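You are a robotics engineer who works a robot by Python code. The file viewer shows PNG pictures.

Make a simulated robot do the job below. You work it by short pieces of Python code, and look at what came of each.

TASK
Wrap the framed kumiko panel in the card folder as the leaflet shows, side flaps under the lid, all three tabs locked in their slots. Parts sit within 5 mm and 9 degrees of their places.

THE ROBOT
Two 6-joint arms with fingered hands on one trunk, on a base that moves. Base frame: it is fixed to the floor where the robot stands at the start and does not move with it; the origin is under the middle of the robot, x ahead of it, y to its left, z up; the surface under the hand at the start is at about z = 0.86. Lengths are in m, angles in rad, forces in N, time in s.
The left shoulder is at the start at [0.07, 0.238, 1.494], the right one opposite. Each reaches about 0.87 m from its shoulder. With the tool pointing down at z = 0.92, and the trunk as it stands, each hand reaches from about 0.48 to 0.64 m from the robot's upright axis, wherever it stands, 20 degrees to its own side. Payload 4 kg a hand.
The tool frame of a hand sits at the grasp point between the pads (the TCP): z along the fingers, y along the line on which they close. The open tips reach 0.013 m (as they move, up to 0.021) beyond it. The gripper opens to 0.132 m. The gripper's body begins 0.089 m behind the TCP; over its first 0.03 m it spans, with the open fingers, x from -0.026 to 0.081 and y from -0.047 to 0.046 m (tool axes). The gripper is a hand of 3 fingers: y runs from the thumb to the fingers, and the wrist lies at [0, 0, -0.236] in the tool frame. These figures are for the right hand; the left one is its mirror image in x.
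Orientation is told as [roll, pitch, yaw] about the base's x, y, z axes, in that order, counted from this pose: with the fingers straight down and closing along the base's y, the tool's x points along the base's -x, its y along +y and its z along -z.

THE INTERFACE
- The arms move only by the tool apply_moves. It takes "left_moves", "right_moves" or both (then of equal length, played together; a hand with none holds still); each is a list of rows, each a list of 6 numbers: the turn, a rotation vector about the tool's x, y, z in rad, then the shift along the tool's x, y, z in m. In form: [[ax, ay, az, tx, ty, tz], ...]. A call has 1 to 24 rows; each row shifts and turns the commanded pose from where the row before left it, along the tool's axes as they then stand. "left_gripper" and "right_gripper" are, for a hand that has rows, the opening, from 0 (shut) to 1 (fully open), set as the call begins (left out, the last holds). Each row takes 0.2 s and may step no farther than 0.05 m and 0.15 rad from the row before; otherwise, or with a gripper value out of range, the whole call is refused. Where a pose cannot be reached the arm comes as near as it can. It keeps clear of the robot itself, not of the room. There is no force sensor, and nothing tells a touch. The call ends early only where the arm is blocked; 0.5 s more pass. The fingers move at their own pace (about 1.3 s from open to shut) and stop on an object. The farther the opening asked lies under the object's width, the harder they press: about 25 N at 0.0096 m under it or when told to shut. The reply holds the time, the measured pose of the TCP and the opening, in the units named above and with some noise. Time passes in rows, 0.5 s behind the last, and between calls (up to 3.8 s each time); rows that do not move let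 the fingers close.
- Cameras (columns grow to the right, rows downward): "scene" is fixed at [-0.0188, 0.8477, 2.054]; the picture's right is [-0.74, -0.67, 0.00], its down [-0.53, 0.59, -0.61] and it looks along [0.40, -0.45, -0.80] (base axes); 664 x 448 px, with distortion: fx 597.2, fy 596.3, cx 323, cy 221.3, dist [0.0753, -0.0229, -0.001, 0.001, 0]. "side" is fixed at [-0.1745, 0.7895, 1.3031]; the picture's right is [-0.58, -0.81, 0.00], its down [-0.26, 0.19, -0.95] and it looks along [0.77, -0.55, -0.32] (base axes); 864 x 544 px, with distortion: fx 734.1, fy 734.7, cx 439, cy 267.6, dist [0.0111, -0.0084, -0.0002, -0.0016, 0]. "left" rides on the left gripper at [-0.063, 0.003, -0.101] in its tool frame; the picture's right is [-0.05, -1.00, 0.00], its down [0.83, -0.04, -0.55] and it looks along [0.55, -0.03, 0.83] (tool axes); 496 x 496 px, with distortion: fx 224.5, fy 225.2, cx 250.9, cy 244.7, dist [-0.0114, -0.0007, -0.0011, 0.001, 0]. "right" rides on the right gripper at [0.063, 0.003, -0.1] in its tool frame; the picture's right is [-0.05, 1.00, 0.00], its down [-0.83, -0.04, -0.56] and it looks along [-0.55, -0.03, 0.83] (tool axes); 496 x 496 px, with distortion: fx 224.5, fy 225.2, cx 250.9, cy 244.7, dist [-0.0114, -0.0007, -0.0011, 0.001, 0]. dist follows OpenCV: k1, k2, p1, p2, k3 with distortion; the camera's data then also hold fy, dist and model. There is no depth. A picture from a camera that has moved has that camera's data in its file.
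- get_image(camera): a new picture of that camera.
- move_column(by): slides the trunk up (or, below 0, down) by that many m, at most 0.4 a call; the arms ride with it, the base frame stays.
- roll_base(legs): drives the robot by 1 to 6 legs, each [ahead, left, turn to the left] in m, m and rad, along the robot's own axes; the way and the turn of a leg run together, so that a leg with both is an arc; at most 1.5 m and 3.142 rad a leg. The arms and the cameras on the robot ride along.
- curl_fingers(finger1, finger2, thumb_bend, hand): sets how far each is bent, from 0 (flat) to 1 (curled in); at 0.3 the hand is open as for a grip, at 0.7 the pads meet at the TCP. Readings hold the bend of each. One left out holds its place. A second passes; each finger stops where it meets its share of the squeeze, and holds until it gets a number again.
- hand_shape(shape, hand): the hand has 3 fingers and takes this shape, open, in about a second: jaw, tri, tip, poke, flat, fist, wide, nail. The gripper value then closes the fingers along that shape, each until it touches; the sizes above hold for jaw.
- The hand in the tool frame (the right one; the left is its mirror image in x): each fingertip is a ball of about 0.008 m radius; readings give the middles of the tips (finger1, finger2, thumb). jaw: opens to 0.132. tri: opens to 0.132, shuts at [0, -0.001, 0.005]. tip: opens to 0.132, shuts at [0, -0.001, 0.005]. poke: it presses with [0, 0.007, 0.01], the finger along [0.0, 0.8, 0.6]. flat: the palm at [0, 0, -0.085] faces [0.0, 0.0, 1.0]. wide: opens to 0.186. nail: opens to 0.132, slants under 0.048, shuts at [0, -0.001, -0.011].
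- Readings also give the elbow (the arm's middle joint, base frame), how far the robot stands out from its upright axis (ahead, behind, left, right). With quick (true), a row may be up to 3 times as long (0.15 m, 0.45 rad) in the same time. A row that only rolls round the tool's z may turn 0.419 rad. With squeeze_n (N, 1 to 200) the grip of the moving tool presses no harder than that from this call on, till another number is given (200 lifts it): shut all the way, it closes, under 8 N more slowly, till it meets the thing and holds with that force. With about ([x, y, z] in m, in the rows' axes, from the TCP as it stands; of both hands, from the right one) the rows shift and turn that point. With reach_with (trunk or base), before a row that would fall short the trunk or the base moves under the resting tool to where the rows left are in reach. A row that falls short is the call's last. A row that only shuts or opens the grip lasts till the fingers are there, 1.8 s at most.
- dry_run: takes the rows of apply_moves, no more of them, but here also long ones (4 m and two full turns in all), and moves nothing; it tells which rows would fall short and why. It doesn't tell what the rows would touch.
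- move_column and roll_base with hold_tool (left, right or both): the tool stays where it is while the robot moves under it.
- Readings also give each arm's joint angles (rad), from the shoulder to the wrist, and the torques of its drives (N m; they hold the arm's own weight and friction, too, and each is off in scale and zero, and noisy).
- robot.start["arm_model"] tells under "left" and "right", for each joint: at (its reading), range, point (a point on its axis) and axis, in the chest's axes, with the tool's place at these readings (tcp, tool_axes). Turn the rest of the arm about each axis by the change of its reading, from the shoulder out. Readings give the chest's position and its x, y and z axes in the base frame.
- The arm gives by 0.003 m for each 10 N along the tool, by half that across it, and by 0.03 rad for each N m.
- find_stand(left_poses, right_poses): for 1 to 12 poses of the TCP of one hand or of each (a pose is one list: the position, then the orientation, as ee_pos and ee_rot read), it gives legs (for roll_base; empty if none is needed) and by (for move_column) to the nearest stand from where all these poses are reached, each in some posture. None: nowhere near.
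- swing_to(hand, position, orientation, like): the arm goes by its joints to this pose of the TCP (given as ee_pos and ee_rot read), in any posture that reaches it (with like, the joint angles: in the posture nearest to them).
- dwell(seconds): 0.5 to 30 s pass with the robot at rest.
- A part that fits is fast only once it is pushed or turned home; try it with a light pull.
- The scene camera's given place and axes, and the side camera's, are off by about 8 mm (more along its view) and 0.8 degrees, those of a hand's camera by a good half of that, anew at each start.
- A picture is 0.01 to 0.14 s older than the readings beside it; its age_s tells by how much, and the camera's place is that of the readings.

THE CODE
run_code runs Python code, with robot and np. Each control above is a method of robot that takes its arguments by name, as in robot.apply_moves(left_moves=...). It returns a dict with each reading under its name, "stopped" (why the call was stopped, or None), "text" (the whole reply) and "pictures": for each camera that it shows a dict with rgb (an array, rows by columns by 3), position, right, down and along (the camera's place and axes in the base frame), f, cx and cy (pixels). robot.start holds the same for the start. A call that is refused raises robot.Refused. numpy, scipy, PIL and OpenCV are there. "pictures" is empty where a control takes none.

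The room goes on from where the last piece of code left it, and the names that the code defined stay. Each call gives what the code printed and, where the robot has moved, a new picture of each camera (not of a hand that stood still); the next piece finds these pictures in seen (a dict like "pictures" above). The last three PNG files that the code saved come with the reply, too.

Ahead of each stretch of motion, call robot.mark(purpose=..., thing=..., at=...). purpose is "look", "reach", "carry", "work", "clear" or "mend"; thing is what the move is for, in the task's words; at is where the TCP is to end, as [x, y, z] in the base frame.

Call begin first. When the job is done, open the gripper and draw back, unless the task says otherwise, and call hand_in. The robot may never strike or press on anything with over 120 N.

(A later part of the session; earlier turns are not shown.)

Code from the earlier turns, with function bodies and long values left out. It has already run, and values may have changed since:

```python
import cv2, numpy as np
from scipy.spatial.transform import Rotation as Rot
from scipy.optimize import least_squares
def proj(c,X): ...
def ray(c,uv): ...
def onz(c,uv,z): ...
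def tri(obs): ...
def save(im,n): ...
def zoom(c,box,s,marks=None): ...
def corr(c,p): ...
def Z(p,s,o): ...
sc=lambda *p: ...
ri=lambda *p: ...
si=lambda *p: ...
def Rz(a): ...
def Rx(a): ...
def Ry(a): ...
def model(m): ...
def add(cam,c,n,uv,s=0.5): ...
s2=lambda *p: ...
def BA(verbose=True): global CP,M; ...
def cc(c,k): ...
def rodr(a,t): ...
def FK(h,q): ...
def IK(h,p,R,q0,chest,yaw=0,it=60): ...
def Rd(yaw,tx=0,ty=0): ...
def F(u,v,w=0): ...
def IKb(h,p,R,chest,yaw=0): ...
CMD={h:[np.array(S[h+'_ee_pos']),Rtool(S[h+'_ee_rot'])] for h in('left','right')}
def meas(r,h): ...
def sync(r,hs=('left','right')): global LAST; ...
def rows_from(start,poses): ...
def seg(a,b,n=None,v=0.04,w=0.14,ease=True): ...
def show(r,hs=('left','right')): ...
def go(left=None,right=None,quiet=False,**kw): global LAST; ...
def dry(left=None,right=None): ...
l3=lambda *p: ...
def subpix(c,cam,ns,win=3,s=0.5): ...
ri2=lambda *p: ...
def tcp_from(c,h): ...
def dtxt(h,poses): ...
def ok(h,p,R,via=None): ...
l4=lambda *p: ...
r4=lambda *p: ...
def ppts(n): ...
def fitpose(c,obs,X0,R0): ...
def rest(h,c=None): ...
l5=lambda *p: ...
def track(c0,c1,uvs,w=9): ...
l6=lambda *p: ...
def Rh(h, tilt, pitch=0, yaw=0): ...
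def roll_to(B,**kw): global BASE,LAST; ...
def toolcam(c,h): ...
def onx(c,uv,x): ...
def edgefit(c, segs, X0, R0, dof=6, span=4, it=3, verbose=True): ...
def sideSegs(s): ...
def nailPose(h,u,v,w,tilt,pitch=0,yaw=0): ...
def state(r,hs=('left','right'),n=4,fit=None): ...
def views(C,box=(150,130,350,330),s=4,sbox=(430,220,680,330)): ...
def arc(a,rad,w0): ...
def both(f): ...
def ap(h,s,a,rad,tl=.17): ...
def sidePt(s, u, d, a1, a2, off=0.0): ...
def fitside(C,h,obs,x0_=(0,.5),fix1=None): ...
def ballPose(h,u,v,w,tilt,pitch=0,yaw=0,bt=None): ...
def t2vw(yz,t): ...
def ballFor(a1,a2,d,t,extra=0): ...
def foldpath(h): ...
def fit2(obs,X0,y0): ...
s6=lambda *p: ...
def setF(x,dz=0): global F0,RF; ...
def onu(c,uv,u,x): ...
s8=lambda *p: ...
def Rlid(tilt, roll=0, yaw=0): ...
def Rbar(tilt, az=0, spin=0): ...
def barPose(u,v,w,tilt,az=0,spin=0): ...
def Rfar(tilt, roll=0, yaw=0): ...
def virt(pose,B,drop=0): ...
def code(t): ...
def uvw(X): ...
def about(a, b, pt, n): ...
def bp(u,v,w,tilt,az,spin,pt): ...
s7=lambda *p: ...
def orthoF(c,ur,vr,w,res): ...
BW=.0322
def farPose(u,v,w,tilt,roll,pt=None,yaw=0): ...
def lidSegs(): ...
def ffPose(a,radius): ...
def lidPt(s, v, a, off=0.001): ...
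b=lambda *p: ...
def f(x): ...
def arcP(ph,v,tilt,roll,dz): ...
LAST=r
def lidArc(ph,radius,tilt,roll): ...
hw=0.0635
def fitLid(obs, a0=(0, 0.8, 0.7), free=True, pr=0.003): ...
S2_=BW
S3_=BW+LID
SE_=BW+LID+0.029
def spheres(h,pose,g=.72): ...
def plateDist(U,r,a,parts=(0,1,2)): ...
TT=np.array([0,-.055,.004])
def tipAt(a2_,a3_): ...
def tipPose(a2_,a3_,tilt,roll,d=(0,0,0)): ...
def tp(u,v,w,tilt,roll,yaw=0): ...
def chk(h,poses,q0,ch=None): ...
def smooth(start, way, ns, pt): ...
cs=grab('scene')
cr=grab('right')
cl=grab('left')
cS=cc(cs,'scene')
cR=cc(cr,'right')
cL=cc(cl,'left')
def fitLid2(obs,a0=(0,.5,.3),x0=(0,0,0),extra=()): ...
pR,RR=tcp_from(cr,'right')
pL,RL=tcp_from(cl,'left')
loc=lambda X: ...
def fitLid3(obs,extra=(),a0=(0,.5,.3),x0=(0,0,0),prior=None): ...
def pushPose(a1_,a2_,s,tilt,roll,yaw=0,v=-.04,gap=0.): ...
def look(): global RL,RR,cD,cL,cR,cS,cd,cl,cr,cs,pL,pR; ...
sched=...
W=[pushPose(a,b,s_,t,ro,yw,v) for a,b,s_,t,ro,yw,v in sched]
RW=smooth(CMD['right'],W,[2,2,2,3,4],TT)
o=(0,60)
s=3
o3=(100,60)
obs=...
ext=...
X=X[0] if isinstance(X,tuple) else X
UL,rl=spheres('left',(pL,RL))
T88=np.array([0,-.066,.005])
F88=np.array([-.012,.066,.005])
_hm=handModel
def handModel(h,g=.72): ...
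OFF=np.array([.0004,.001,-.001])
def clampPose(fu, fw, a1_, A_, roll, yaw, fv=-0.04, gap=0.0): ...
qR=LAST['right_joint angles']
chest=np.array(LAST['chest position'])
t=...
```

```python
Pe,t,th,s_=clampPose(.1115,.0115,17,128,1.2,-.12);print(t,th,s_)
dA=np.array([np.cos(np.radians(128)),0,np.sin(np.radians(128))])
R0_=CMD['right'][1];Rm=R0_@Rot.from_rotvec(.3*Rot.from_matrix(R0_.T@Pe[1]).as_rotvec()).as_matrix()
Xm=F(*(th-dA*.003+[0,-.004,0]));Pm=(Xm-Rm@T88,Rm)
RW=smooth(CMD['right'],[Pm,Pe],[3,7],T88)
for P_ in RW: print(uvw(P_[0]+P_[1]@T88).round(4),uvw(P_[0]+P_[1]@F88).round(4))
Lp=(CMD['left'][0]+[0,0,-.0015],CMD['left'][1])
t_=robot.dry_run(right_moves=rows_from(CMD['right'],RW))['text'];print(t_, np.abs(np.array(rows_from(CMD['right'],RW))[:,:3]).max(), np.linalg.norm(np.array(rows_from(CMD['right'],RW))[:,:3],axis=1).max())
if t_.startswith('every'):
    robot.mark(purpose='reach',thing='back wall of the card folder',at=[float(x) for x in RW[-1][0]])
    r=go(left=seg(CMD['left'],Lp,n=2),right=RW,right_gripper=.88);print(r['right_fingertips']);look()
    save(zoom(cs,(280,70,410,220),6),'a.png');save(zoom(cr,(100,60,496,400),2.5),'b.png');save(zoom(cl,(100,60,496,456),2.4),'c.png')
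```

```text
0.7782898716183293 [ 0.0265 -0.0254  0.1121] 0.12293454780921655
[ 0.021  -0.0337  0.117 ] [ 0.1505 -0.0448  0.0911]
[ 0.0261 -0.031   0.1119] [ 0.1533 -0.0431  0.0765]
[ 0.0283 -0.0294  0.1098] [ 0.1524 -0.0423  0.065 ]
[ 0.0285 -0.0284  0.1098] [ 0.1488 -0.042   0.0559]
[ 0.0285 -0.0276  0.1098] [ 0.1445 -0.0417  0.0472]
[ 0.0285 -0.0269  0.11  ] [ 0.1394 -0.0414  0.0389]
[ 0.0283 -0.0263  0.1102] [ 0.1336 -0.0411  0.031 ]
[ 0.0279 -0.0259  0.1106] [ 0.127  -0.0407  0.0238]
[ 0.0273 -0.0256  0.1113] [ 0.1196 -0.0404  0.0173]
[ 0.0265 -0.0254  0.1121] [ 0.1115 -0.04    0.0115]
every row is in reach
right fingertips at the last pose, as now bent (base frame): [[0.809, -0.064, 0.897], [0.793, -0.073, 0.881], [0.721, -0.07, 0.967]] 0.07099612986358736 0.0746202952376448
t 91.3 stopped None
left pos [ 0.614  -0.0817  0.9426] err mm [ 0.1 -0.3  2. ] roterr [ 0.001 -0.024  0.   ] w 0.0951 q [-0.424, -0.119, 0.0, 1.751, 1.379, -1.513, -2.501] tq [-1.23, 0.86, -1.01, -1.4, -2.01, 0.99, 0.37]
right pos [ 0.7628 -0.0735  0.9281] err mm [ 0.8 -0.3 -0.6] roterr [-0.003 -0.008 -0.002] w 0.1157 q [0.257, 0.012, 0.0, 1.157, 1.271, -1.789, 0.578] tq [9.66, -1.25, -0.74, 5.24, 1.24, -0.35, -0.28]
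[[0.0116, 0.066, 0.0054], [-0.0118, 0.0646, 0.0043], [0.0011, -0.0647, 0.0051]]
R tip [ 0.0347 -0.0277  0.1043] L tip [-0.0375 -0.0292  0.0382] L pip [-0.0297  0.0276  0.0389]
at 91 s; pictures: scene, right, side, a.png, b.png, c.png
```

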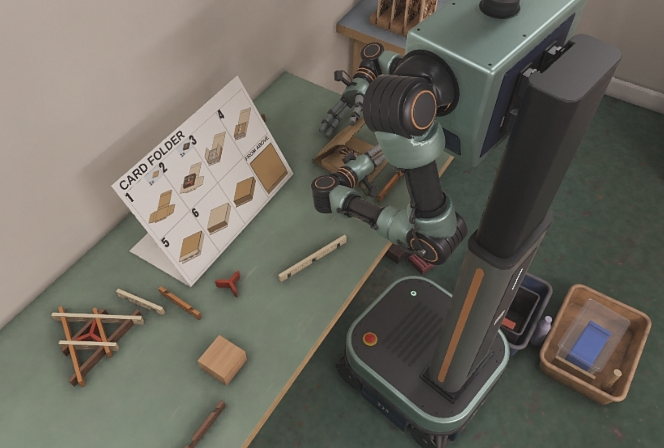

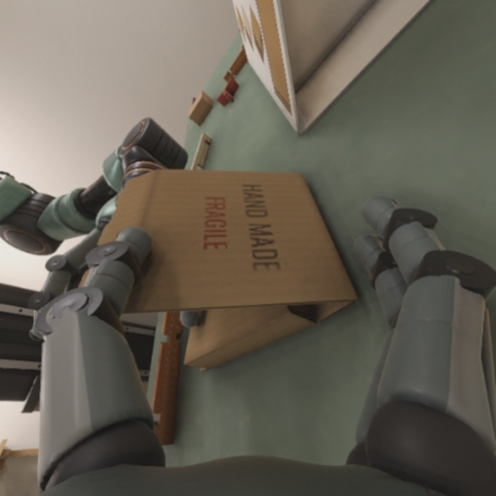

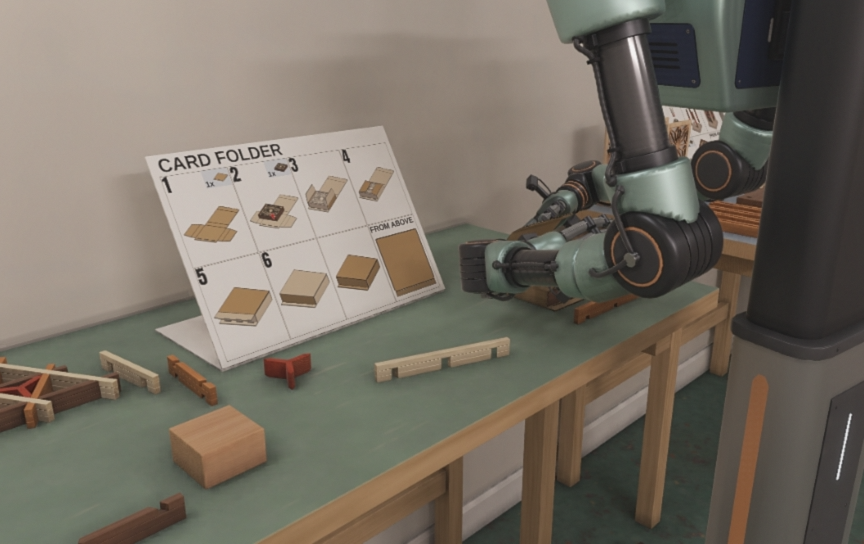

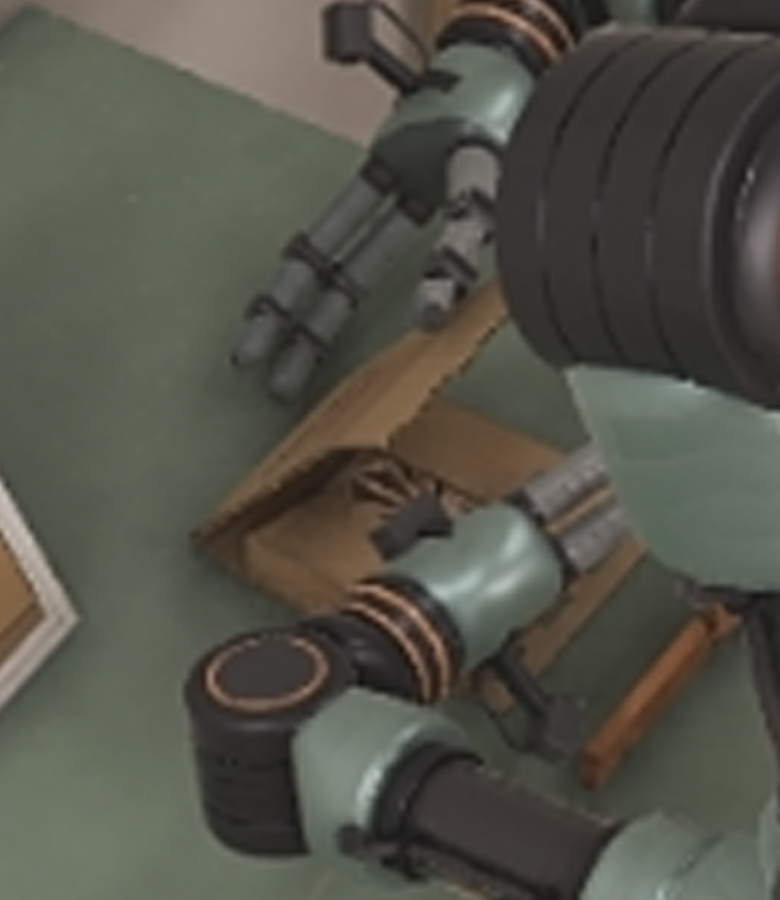

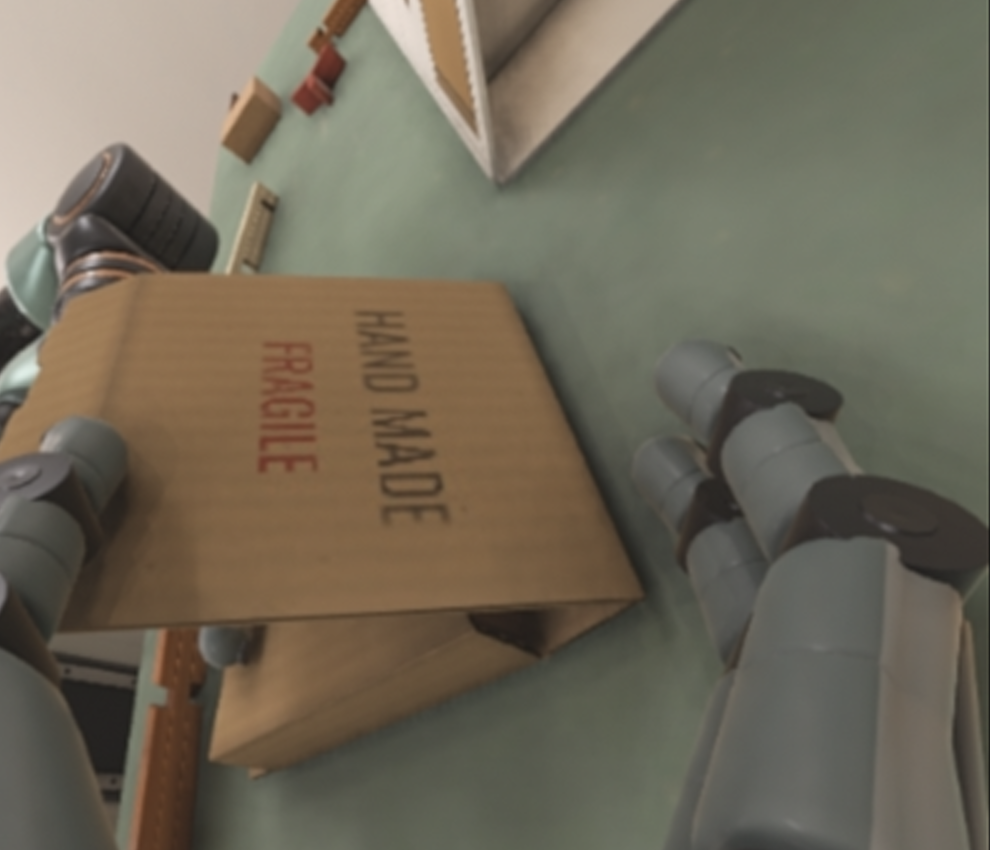

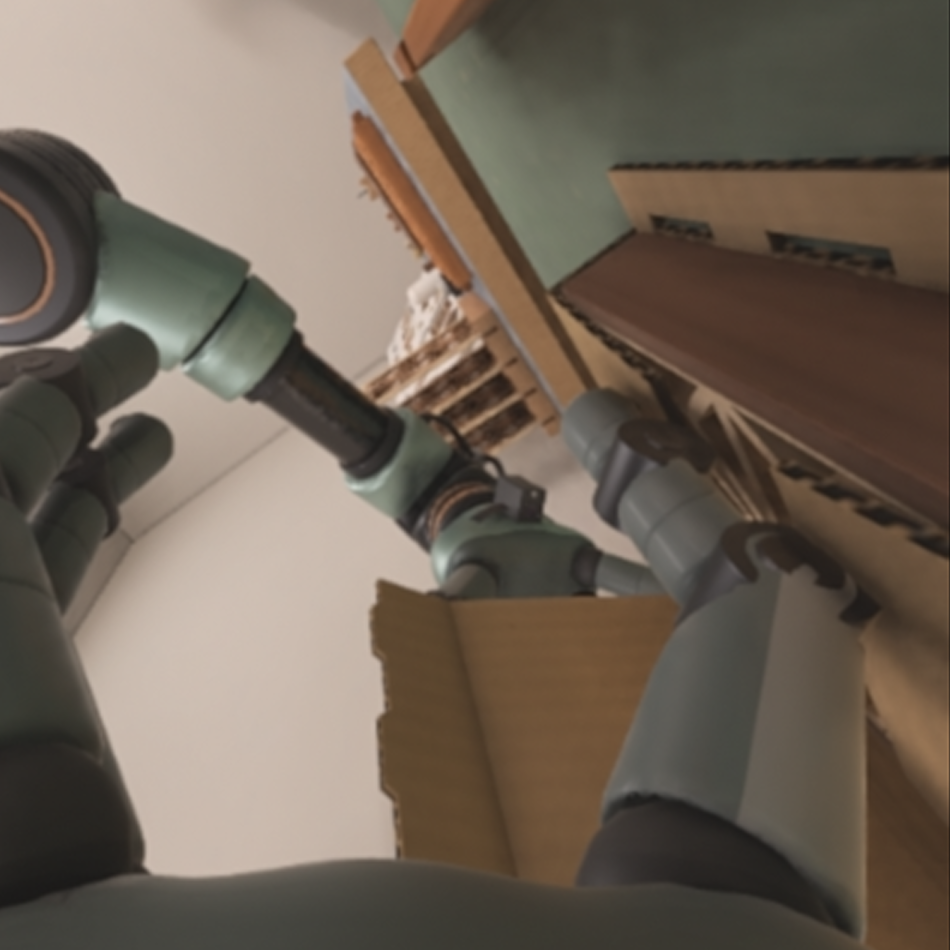

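```python
o=(100,60);s=2.5
obs=[(cR,S2_,hw,-.001,Z((502,283),s,o)),(cR,S2_,-hw,-.001,Z((644,598),s,o)),(cR,S3_,hw,-.001,Z((140,273),s,o)),(cR,0,-hw,-.001,Z((545,658),s,o)),
 (cL,S3_,-hw,.001,Z((448,600),2.4,o3)),(cL,SE_,-hw,.001,Z((380,580),2.4,o3)),(cS,S2_,hw,0,Z((191,538),6,(280,70)))]
ext=[(cL,(-.077,-.0635,.002),Z((609,171),2.4,o3)),(cL,(-.0658,-.012,.002),Z((766,231),2.4,o3)),(cL,(-.0658,.012,.002),Z((888,248),2.4,o3)),(cL,(-.0658,-.052,.002),Z((649,214),2.4,o3)),(cL,(-.0658,-.028,.002),Z((708,222),2.4,o3))]
x=fitLid3(obs,ext,(.3,1.9,.4))
print('ridge',lidPt(BW,0,x[:3],0)+x[[3,4,6]])
f2=np.array(r['right_fingertips'][1]);print('f2',uvw(pR+RR@f2),'proj',(proj(cR,pR+RR@f2)-o)*s,'thumb',(proj(cR,pR+RR@np.array(r['right_fingertips'][2]))-o)*s)
# ridge ends from this camera alone (length 0.127, level)
ra,rb=ray(cR,Z((502,283),s,o))[0],ray(cR,Z((644,598),s,o))[0]
oo=least_squares(lambda t:[np.linalg.norm(ra*t[0]-rb*t[1])-.127,(ra*t[0]-rb*t[1])[2]],[.2,.1]);print(uvw(cR['position']+ra*oo.x[0]),uvw(cR['position']+rb*oo.x[1]))
print('B1 right on table',uvw(onz(cR,Z((545,658),s,o),M['zt']-.001)[0]),'wall front bottom',uvw(onz(cR,Z((252,777),s,o),M['zt']-.001)[0]))
```

```text
ang [ 13.5 114.1  20.1] du,dv,dz mm [ 0.5  0.4 -0.7] yaw -0.3 res [ 1.3 -1.1  0.5  0.2 -0.3 -1.2  1.1 -1.8  0.7 -0.8 -1.3 -0.7 -0.5 -0.5 -1.2  0.1 -0.6 -0.7  0.4 -0.3 -0.6 -0.4  0.2 -0.2]
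ridge [0.0953 0.0004 0.0078]
f2 [ 0.1115 -0.0413  0.0128] proj [658.4818 473.2554] thumb [ 82.8393 451.0704]
[0.0943 0.0637 0.0067] [ 0.095  -0.0633  0.0067]
B1 right on table [ 0.0626 -0.0641 -0.001 ] wall front bottom [-0.0759 -0.0627 -0.001 ]
at 91 s; pictures: none, as the robot has not moved
```

```python
FP=[(.1055,.0085,13.5,128),(.1003,.0074,13.5,128),(.0995,.0095,17,128),(.0977,.0135,25,128),(.094,.0195,38,128.5),(.0885,.024,52,129)]
RW=[]
for fu,fw,a1_,A_ in FP:
    P_,t,th,s_=clampPose(fu,fw,a1_,A_,1.2,-.12,gap=-.0005);RW.append(P_);print(round(t,3),th.round(4),round(s_,4))
RW=RW[:2]+[RW[1]]+RW[2:]
t_=dtxt('right',RW);print(t_)
if t_.startswith('every'):
    robot.mark(purpose='work',thing='back wall of the card folder',at=[float(x) for x in RW[-1][0]])
    r=go(right=RW);print(r['right_fingertips']);look()
    save(zoom(cs,(280,70,410,220),6),'a.png');save(zoom(cr,(100,60,496,400),2.5),'b.png');save(zoom(cl,(100,60,496,456),2.4),'c.png')
```

```text
0.819 [ 0.0246 -0.0259  0.1125] 0.1262
0.855 [ 0.0232 -0.0263  0.1143] 0.1285
0.856 [ 0.0225 -0.0263  0.1165] 0.1288
0.858 [ 0.0209 -0.0264  0.1206] 0.1288
0.849 [ 0.0163 -0.0263  0.126 ] 0.1285
0.846 [ 0.0104 -0.0262  0.1302] 0.1276
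every row is in reach
right fingertips at the last pose, as now bent (base frame): [[0.794, -0.067, 0.901], [0.777, -0.076, 0.887], [0.698, -0.072, 0.992]]
t 93.2 stopped None
right pos [ 0.7439 -0.0771  0.9439] err mm [ 0.9 -1.   0.3] roterr [ 0.002 -0.009 -0.002] w 0.1157 q [0.194, 0.019, 0.0, 1.272, 1.309, -1.826, 0.695] tq [9.25, -0.84, -0.57, 4.74, 1.2, -0.87, -0.12]
[[0.0116, 0.066, 0.0054], [-0.0127, 0.0657, 0.0049], [0.0004, -0.0673, 0.0043]]
R tip [ 0.0173 -0.0286  0.1212] L tip [-0.0378 -0.0295  0.0384] L pip [-0.03    0.0273  0.0392]
at 93 s; pictures: scene, right, side, a.png, b.png, c.png
```

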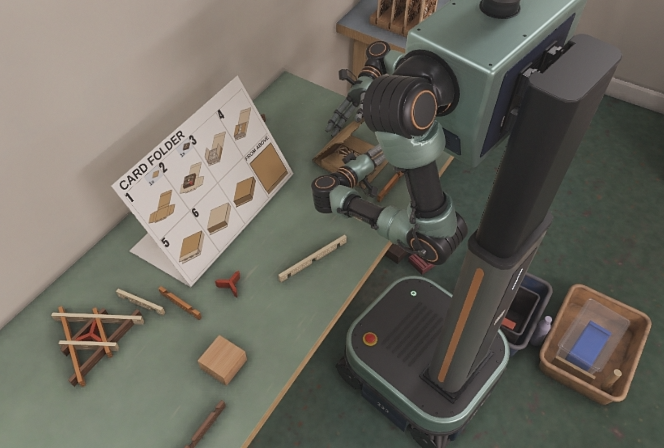

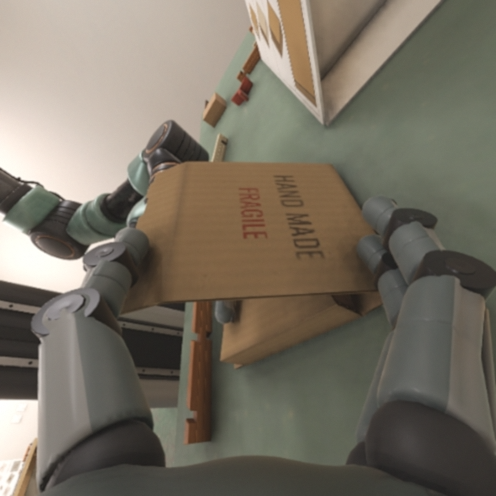

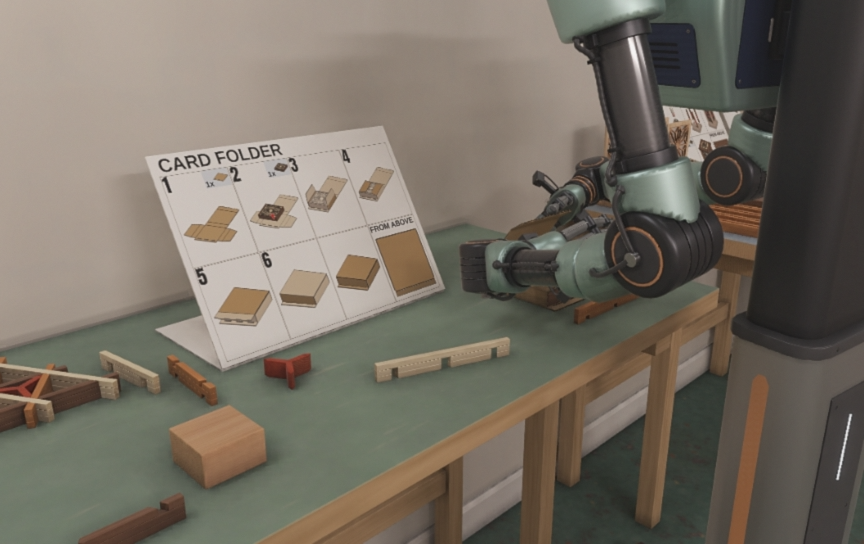

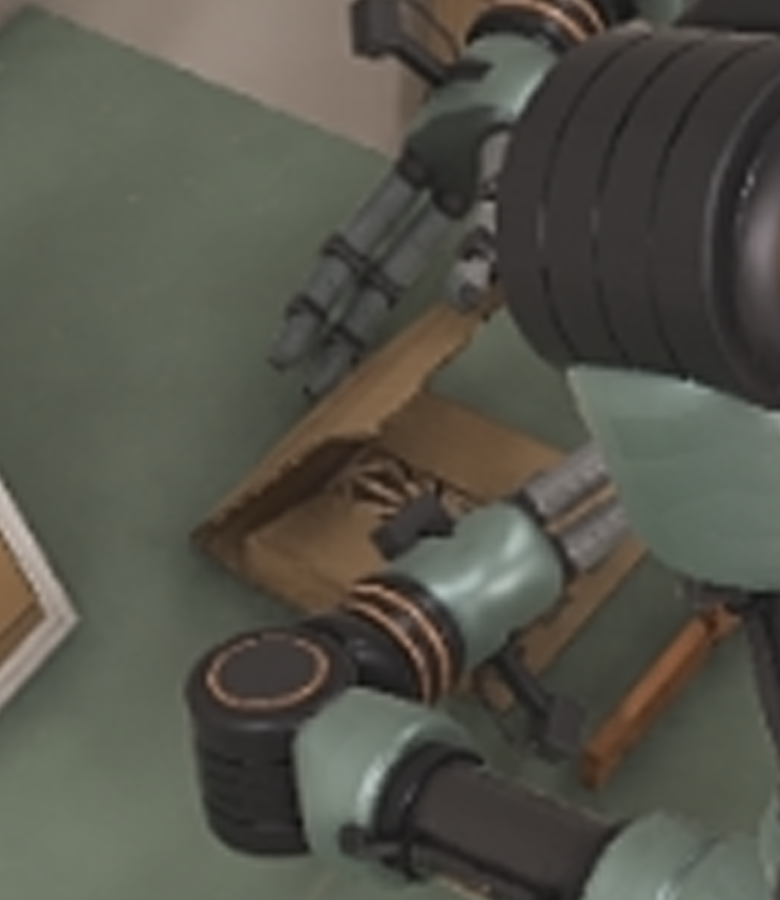

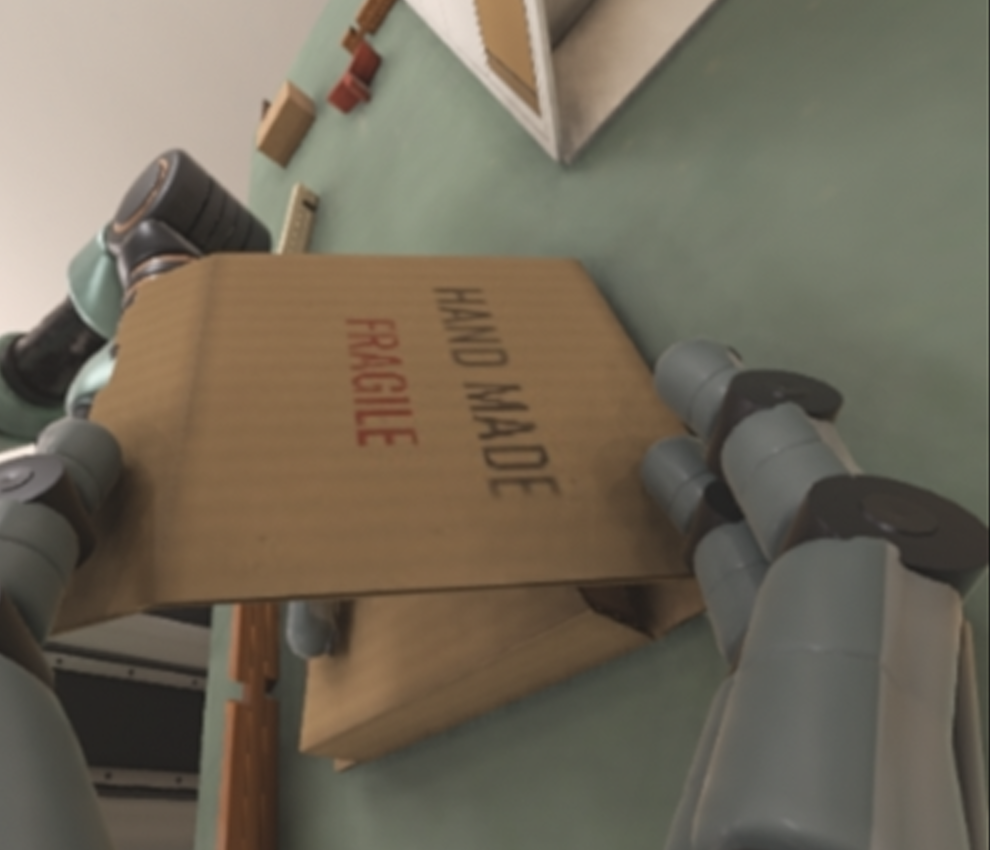

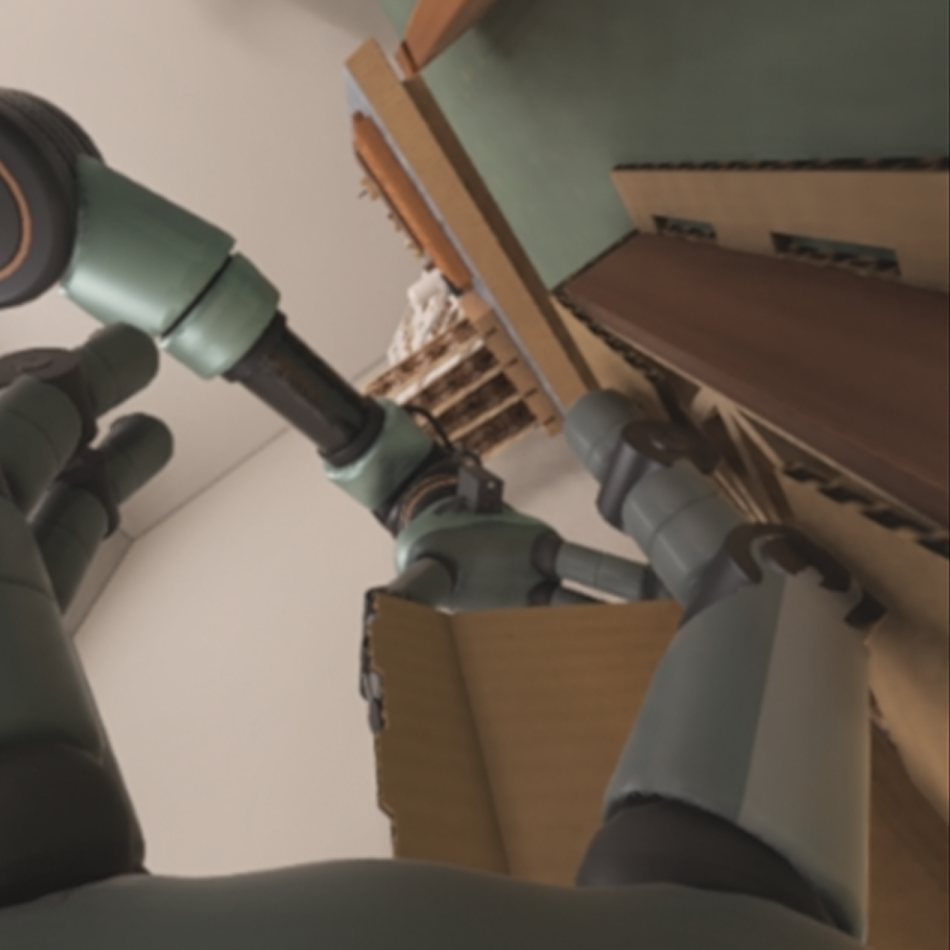

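```python
T1=np.array([0,-.0745,.0045]);F1=np.array([-.012,.074,.005])
Rn_=CMD['right'][1];pn=CMD['right'][0]
print('open: thumb',uvw(pn+Rn_@T1),'finger2',uvw(pn+Rn_@F1))
def cp(u,v,w,tilt,roll,yaw=0): return farPose(u,v,w,tilt,roll,pt=np.array([0,0,.005]),yaw=yaw)
print(uvw(pn+Rn_@np.array([0,0,.005])))
WA=[cp(.046,-.036,.101,.80,1.2,-.11),cp(.075,-.04,.105,.62,1.23,-.08)]
WB=[cp(.108,-.042,.08,.24,1.3,0)]
RA=smooth(CMD['right'],WA+WB,[3,2,4],np.array([0,0,.005]))
for P_ in RA:
    a,b=uvw(P_[0]+P_[1]@T1),uvw(P_[0]+P_[1]@F1);d=b-[.0957,0,0];rr=np.hypot(d[0],d[2])
    print(a.round(3),'rad %.3f'%np.hypot(a[0]-.0957,a[2]),b.round(3),'lid on finger %.0f'%np.degrees(np.arctan2(d[2],d[0])+np.arcsin(.009/rr)))
def pinchPose(a1_,a2_,s,roll,yaw=0,v=-.042):
    a=np.radians([a1_,a2_,0]);P_=lidPt(BW+s,0,a,0)+OFF;return cp(P_[0],v,P_[2],np.pi/2-a[0]-a[1],roll,yaw)
CAR=[pinchPose(a,b,.08,1.3) for a,b in((0,78),(15,88),(30,90),(55,72),(80,48),(97,30))]
chk('right',RA+CAR,LAST['right_joint angles']);print(dtxt('right',RA+CAR))
```

```text
open: thumb [ 0.0049 -0.026   0.1367] finger2 [ 0.0938 -0.0406  0.018 ]
[ 0.0539 -0.0314  0.0808]
[-0.001 -0.028  0.145] rad 0.174 [ 0.089 -0.043  0.027] lid on finger 123
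[-0.004 -0.03   0.151] rad 0.181 [ 0.088 -0.044  0.035] lid on finger 118
[-0.006 -0.031  0.155] rad 0.185 [ 0.089 -0.045  0.04 ] lid on finger 113
[ 0.002 -0.033  0.153] rad 0.179 [ 0.105 -0.047  0.046] lid on finger 90
[ 0.015 -0.036  0.148] rad 0.169 [ 0.128 -0.048  0.053] lid on finger 67
[ 0.021 -0.038  0.141] rad 0.159 [ 0.143 -0.048  0.056] lid on finger 57
[ 0.027 -0.04   0.13 ] rad 0.147 [ 0.157 -0.048  0.057] lid on finger 49
[ 0.032 -0.041  0.115] rad 0.132 [ 0.168 -0.047  0.055] lid on finger 43
[ 0.036 -0.042  0.098] rad 0.115 [ 0.177 -0.045  0.051] lid on finger 38
[ 0.012 -0.03   0.131] [ 0.19  0.02  0.    1.31  1.31 -1.84  0.73] 0.0000 0.17
[ 0.009 -0.032  0.137] [ 0.18  0.02  0.    1.35  1.32 -1.85  0.74] 0.0000 0.16
[ 0.008 -0.033  0.141] [ 0.17  0.03  0.    1.37  1.32 -1.85  0.73] 0.0000 0.16
[ 0.017 -0.035  0.141] [ 0.19  0.03  0.    1.36  1.32 -1.83  0.67] 0.0000 0.17
[ 0.03  -0.037  0.137] [ 0.23  0.03  0.    1.32  1.31 -1.81  0.56] 0.0000 0.19
[ 0.038 -0.039  0.131] [ 0.26  0.03  0.    1.28  1.31 -1.79  0.45] 0.0000 0.21
[ 0.045 -0.041  0.122] [ 0.28  0.03  0.    1.23  1.3  -1.77  0.34] 0.0000 0.23
[ 0.051 -0.042  0.109] [ 0.3   0.03  0.    1.17  1.3  -1.75  0.2 ] 0.0000 0.26
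[ 0.055 -0.043  0.093] [ 0.32  0.03  0.    1.1   1.3  -1.73  0.06] 0.0000 0.28
[ 0.059 -0.043  0.09 ] [ 0.34  0.03  0.    1.08  1.3  -1.72  0.02] 0.0000 0.29
[ 0.023 -0.043  0.074] [ 0.11  0.05  0.    1.41  1.36 -1.63 -0.31] 0.0000 0.38
[ 0.004 -0.043  0.058] [-0.02  0.07  0.    1.53  1.41 -1.55 -0.6 ] 0.0000 0.46
[-0.01  -0.043  0.057] [-0.1   0.09  0.    1.61  1.45 -1.52 -0.71] 0.0000 0.49
[-0.023 -0.043  0.061] [-0.15  0.1   0.    1.67  1.46 -1.51 -0.72] 0.0000 0.50
[-0.032 -0.043  0.063] [-0.17  0.11  0.    1.69  1.46 -1.51 -0.7 ] 0.0000 0.50
every row is in reach
right fingertips at the last pose, as now bent (base frame): [[0.746, -0.078, 1.007], [0.762, -0.083, 0.989], [0.648, -0.095, 0.917]]
at 93 s; pictures: scene, side
```

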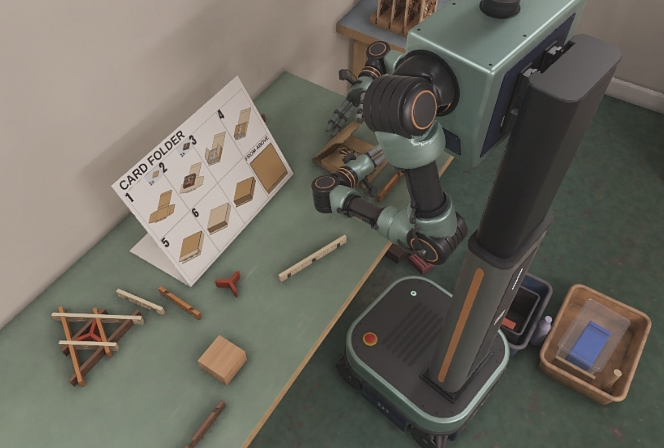

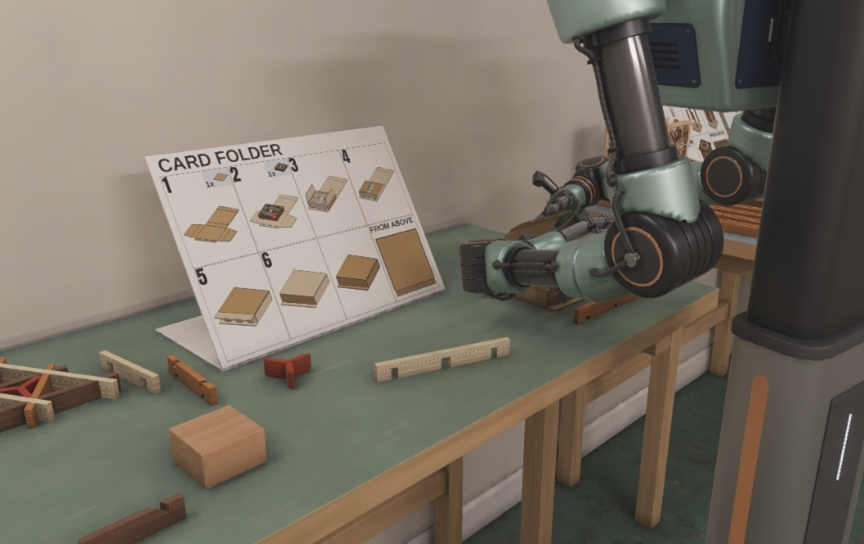

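```python
OFF=np.array([0.,.0005,-.0007])
Pp=pinchPose(2,90,.08,1.3)
RA=smooth(CMD['right'],[cp(.046,-.036,.101,.80,1.2,-.11),cp(.068,-.039,.107,.62,1.23,-.08),Pp],[3,2,5],np.array([0,0,.005]))
t_=dtxt('right',RA);print(t_)
if t_.startswith('every'):
    robot.mark(purpose='mend',thing='lid of the card folder',at=[float(x) for x in Pp[0]])
    r=robot.hand_shape(shape='jaw',hand='right');print(r['right_fingertips'],r['stopped'])
    r=go(right=RA[:5],quiet=True)
    c1=robot.get_image(camera='right')['pictures']['right'];save(c1['rgb'],'a.png');print(r['right_ee_pos'],r['stopped'])
```

```text
every row is in reach
right fingertips at the last pose, as now bent (base frame): [[0.846, -0.065, 0.957], [0.849, -0.072, 0.934], [0.715, -0.087, 0.941]]
[[0.0126, 0.0738, 0.0051], [-0.0125, 0.0734, 0.0046], [0.0003, -0.0745, 0.0038]] None
[0.7595, -0.0819, 0.9695] None
at 96 s; pictures: scene, right, side, a.png
```

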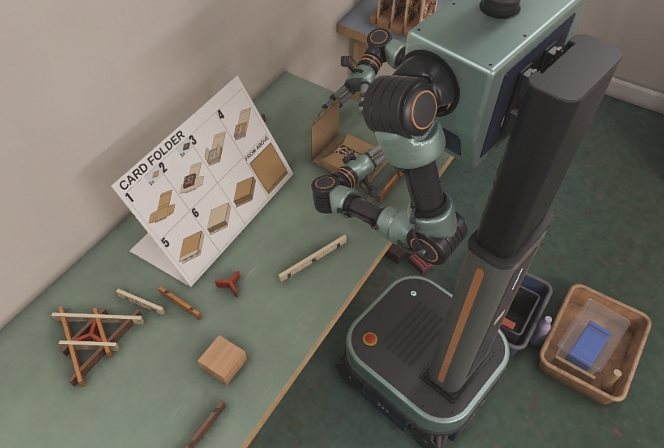

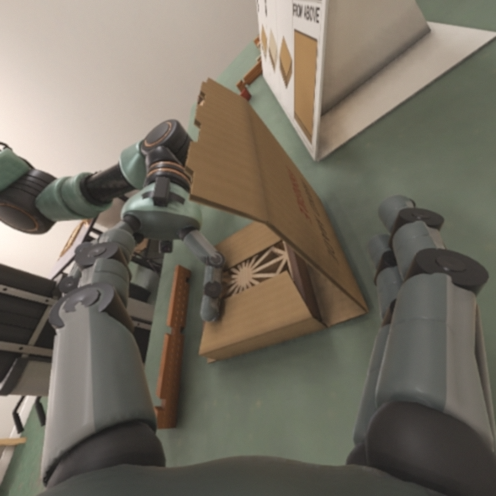

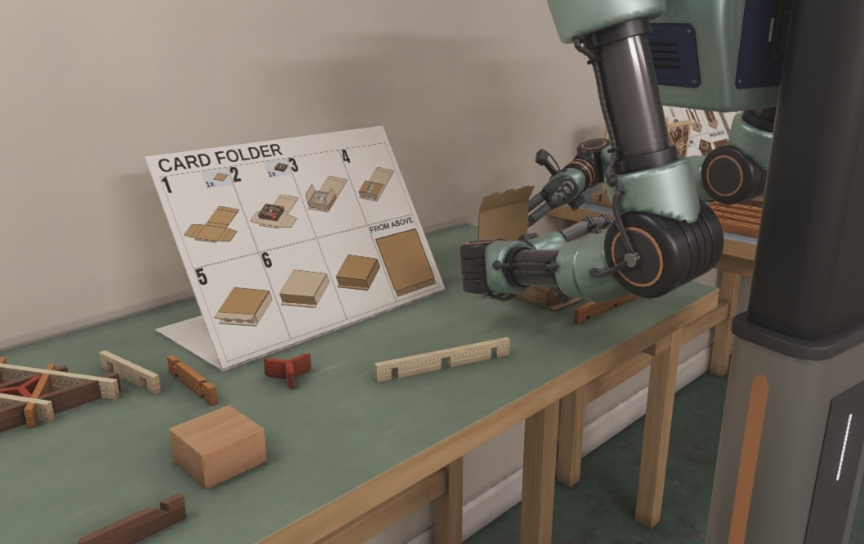

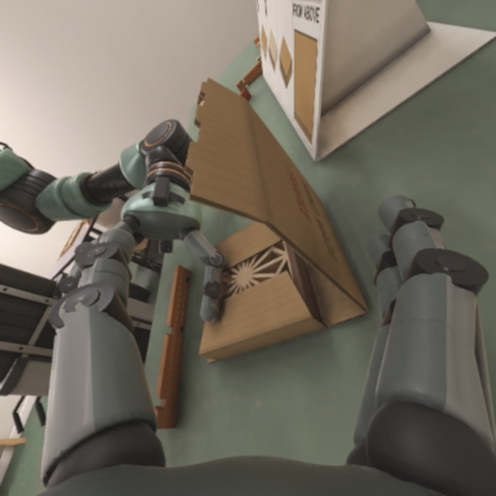

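```python
look()
save(zoom(cr,(160,60,400,380),3.5),'b.png');save(zoom(cs,(280,70,410,220),6),'a.png')
```

```text
R tip [ 0.0241 -0.0379  0.1375] L tip [-0.0392 -0.0288  0.0396] L pip [-0.0315  0.028   0.0401]
at 96 s; pictures: b.png, a.png
```

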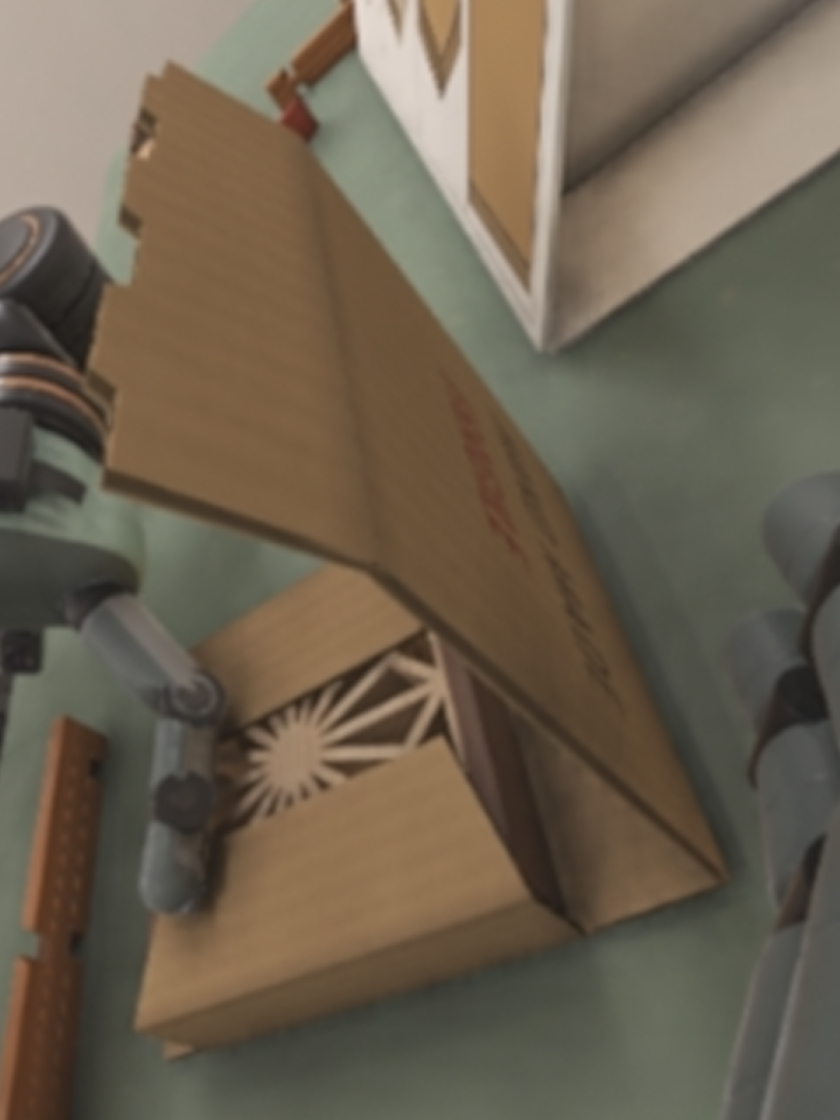

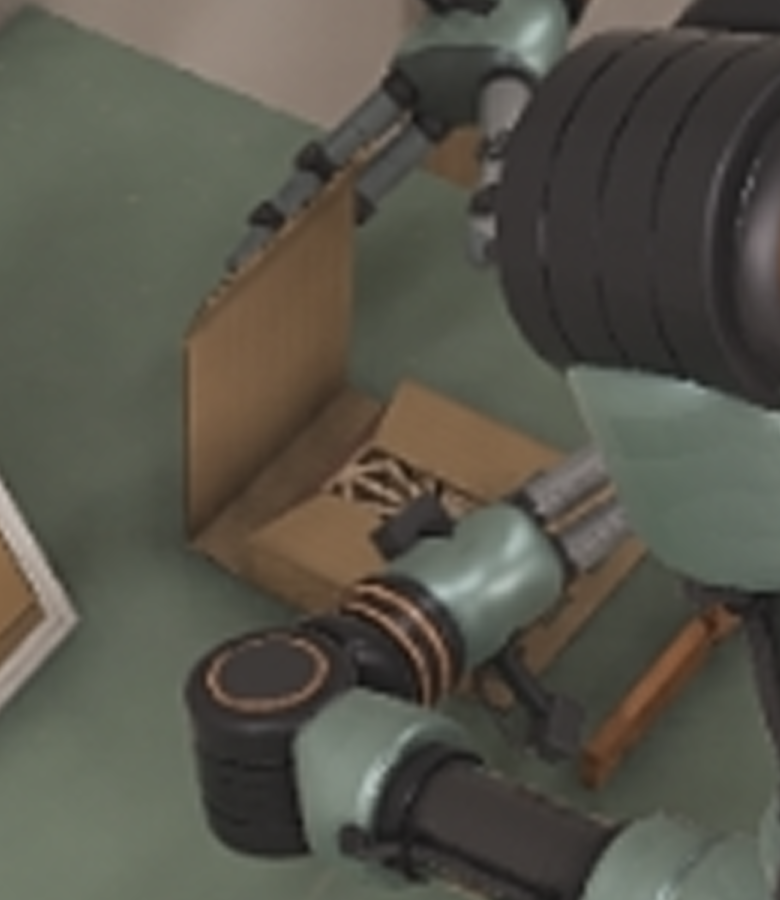

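```python
o=(160,60);s=3.5;o2=(280,70)
obs=[(cR,S2_,hw,-.001,Z((558,480),s,o)),(cR,S2_,-hw,-.001,Z((726,880),s,o)),(cR,S3_,hw,-.001,Z((300,135),s,o)),(cR,S3_,-hw,-.001,Z((378,562),s,o)),(cR,SE_,hw,-.001,Z((168,60),s,o)),(cR,SE_,-hw,-.001,Z((104,470),s,o)),(cR,0,-hw,-.001,Z((585,935),s,o)),
(cS,S2_,hw,0,Z((188,543),6,o2)),(cS,S3_,hw,0,Z((187,343),6,o2)),(cS,S2_,-hw,0.001,Z((350,387),6,o2))]
ext=[(cR,(-.077,-.0635,.001),Z((165,1058),s,o))]
x=fitLid3(obs,ext,(.1,1.5,.4))
x=fitLid3(obs,ext,(.1,1.5,.4),prior=lambda x:[(x[6]+.001)/.0005])
```

```text
ang [ 4.7 85.8 23.9] du,dv,dz mm [-1.2  1.1 -2.8] yaw -0.1 res [ 1.   3.8 -0.2  1.   0.4 -0.1 -0.3 -0.6 -0.3  0.1 -0.4 -0.3  1.1 -1.5  0.2  0.9 -0.2 -0.1 -0.5  0.  -0.3 -0.4]
ang [ 2.1 88.5 23.8] du,dv,dz mm [-1.   0.9 -1.2] yaw -0.0 res [ 1.2  3.7  0.4  1.   0.3 -0.1 -0.2 -0.6 -0.4  0.  -0.4 -0.3  0.7 -1.8  0.1  0.8 -0.1 -0.2 -0.5 -0.1 -1.2 -0.3 -0.5]
at 96 s; pictures: none, as the robot has not moved
```

```python
OFF=np.array([-.0008,.0008,-.001]);SP=.05
Pp=pinchPose(2.1,88.5,SP,1.3)
RB=smooth(CMD['right'],[cp(.088,-.041,.082,.28,1.27,-.03),Pp],[3,4],np.array([0,0,.005]))
for k,P_ in enumerate(RB): print(uvw(P_[0]+P_[1]@T1).round(3),uvw(P_[0]+P_[1]@F1).round(3))
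CAR=[pinchPose(a,b,SP,1.3) for a,b in((4,96),(12,102),(28,98),(50,78),(72,57),(90,41),(97,35))]
t_=dtxt('right',RB+CAR);print(t_)
if t_.startswith('every'):
    robot.mark(purpose='reach',thing='lid of the card folder',at=[float(x) for x in Pp[0]])
    r=go(right=RB,right_gripper=.2);print(r['right_fingertips']);look()
    save(zoom(cr,(100,100,400,420),3),'b.png')
```

```text
[ 0.011 -0.036  0.134] [ 0.136 -0.047  0.053]
[ 0.014 -0.038  0.118] [ 0.148 -0.047  0.052]
[ 0.016 -0.039  0.103] [ 0.156 -0.047  0.051]
[ 0.017 -0.04   0.089] [ 0.161 -0.046  0.049]
[ 0.019 -0.041  0.075] [ 0.165 -0.046  0.046]
[ 0.019 -0.042  0.062] [ 0.167 -0.045  0.044]
[ 0.02  -0.042  0.051] [ 0.168 -0.045  0.04 ]
every row is in reach
right fingertips at the last pose, as now bent (base frame): [[0.761, -0.076, 0.989], [0.777, -0.08, 0.972], [0.66, -0.094, 0.881]]
t 97.7 stopped None
right pos [ 0.7835 -0.0804  0.9153] err mm [-0.2  1.2  1.2] roterr [-0.001 -0.006 -0.002] w 0.034 q [0.225, 0.042, 0.0, 1.155, 1.319, -1.649, -0.237] tq [9.13, -0.84, -0.55, 5.89, 1.28, -0.29, -0.13]
[[0.0118, 0.0229, 0.005], [-0.0127, 0.0227, 0.0054], [0.0002, -0.0305, 0.0048]]
R tip [ 0.0383 -0.0442  0.0502] L tip [-0.0387 -0.0284  0.0392] L pip [-0.0311  0.0284  0.0399]
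at 98 s; pictures: scene, right, side, b.png
```

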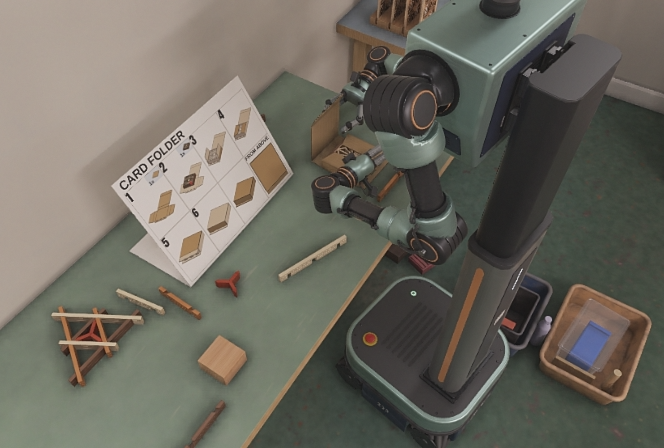

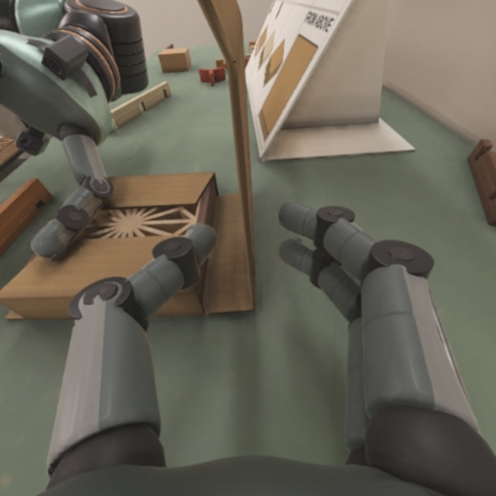

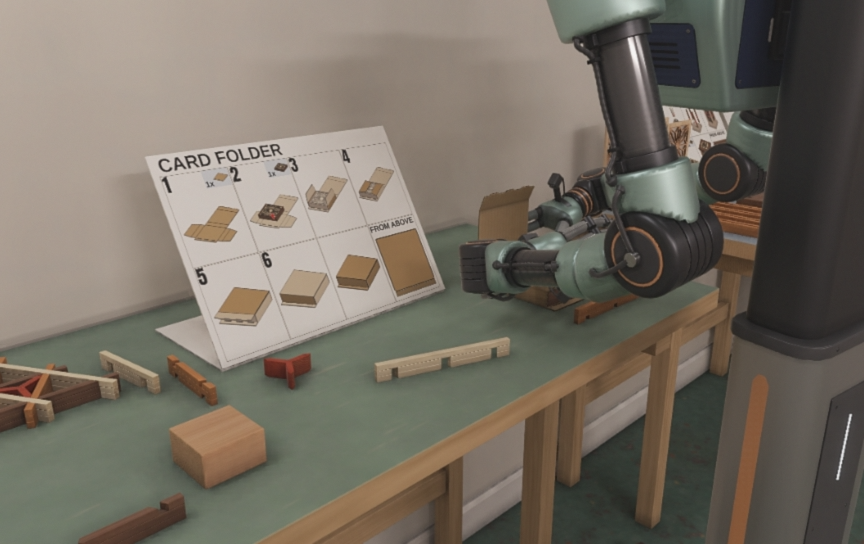

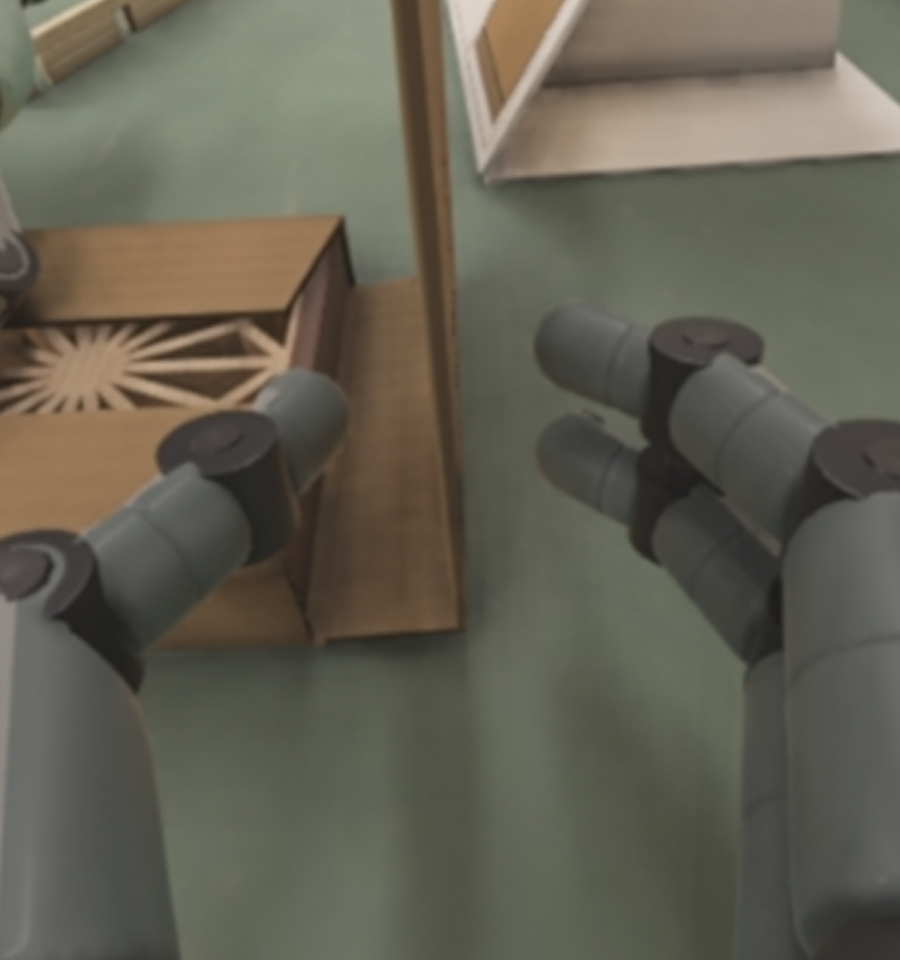

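```python
robot.mark(purpose='work',thing='back wall and lid of the card folder',at=[float(x) for x in CAR[-1][0]])
r=go(right=[tuple(CMD['right'])],right_gripper=0,squeeze_n=30);print(r['right_fingertips'])
if r['right_width']<.006:
    CAR=[pinchPose(a,b,SP,1.3) for a,b in((3,92),(6,97),(12,101),(21,101),(32,96),(45,84),(58,71))]
    r=go(right=CAR);print(r['right_fingertips'],r['left_joint torques'])
look();save(zoom(cr,(100,100,400,420),3),'b.png');save(zoom(cs,(280,70,410,220),6),'a.png')
```

```text
t 99.7 stopped None
right pos [ 0.7829 -0.0812  0.9138] err mm [-0.8  0.4 -0.3] roterr [-0.001 -0.005 -0.003] w 0.0004 q [0.223, 0.04, 0.0, 1.157, 1.318, -1.648, -0.236] tq [8.88, -0.41, -0.56, 5.89, 1.18, -0.51, -0.12]
[[0.0124, 0.0044, 0.0033], [-0.0122, 0.0045, 0.0054], [0.0003, -0.0088, 0.0028]]
Traceback (most recent call last):
  File "code104", line 5, in <module>
    r=go(right=CAR);print(r['right_fingertips'],r['left_joint torques'])
  File "code12", line 35, in go
    r=robot.apply_moves(**a,**kw);LAST=r
Refused: row 3 steps farther than a row can; nothing moved
at 100 s; pictures: scene, right, side
```

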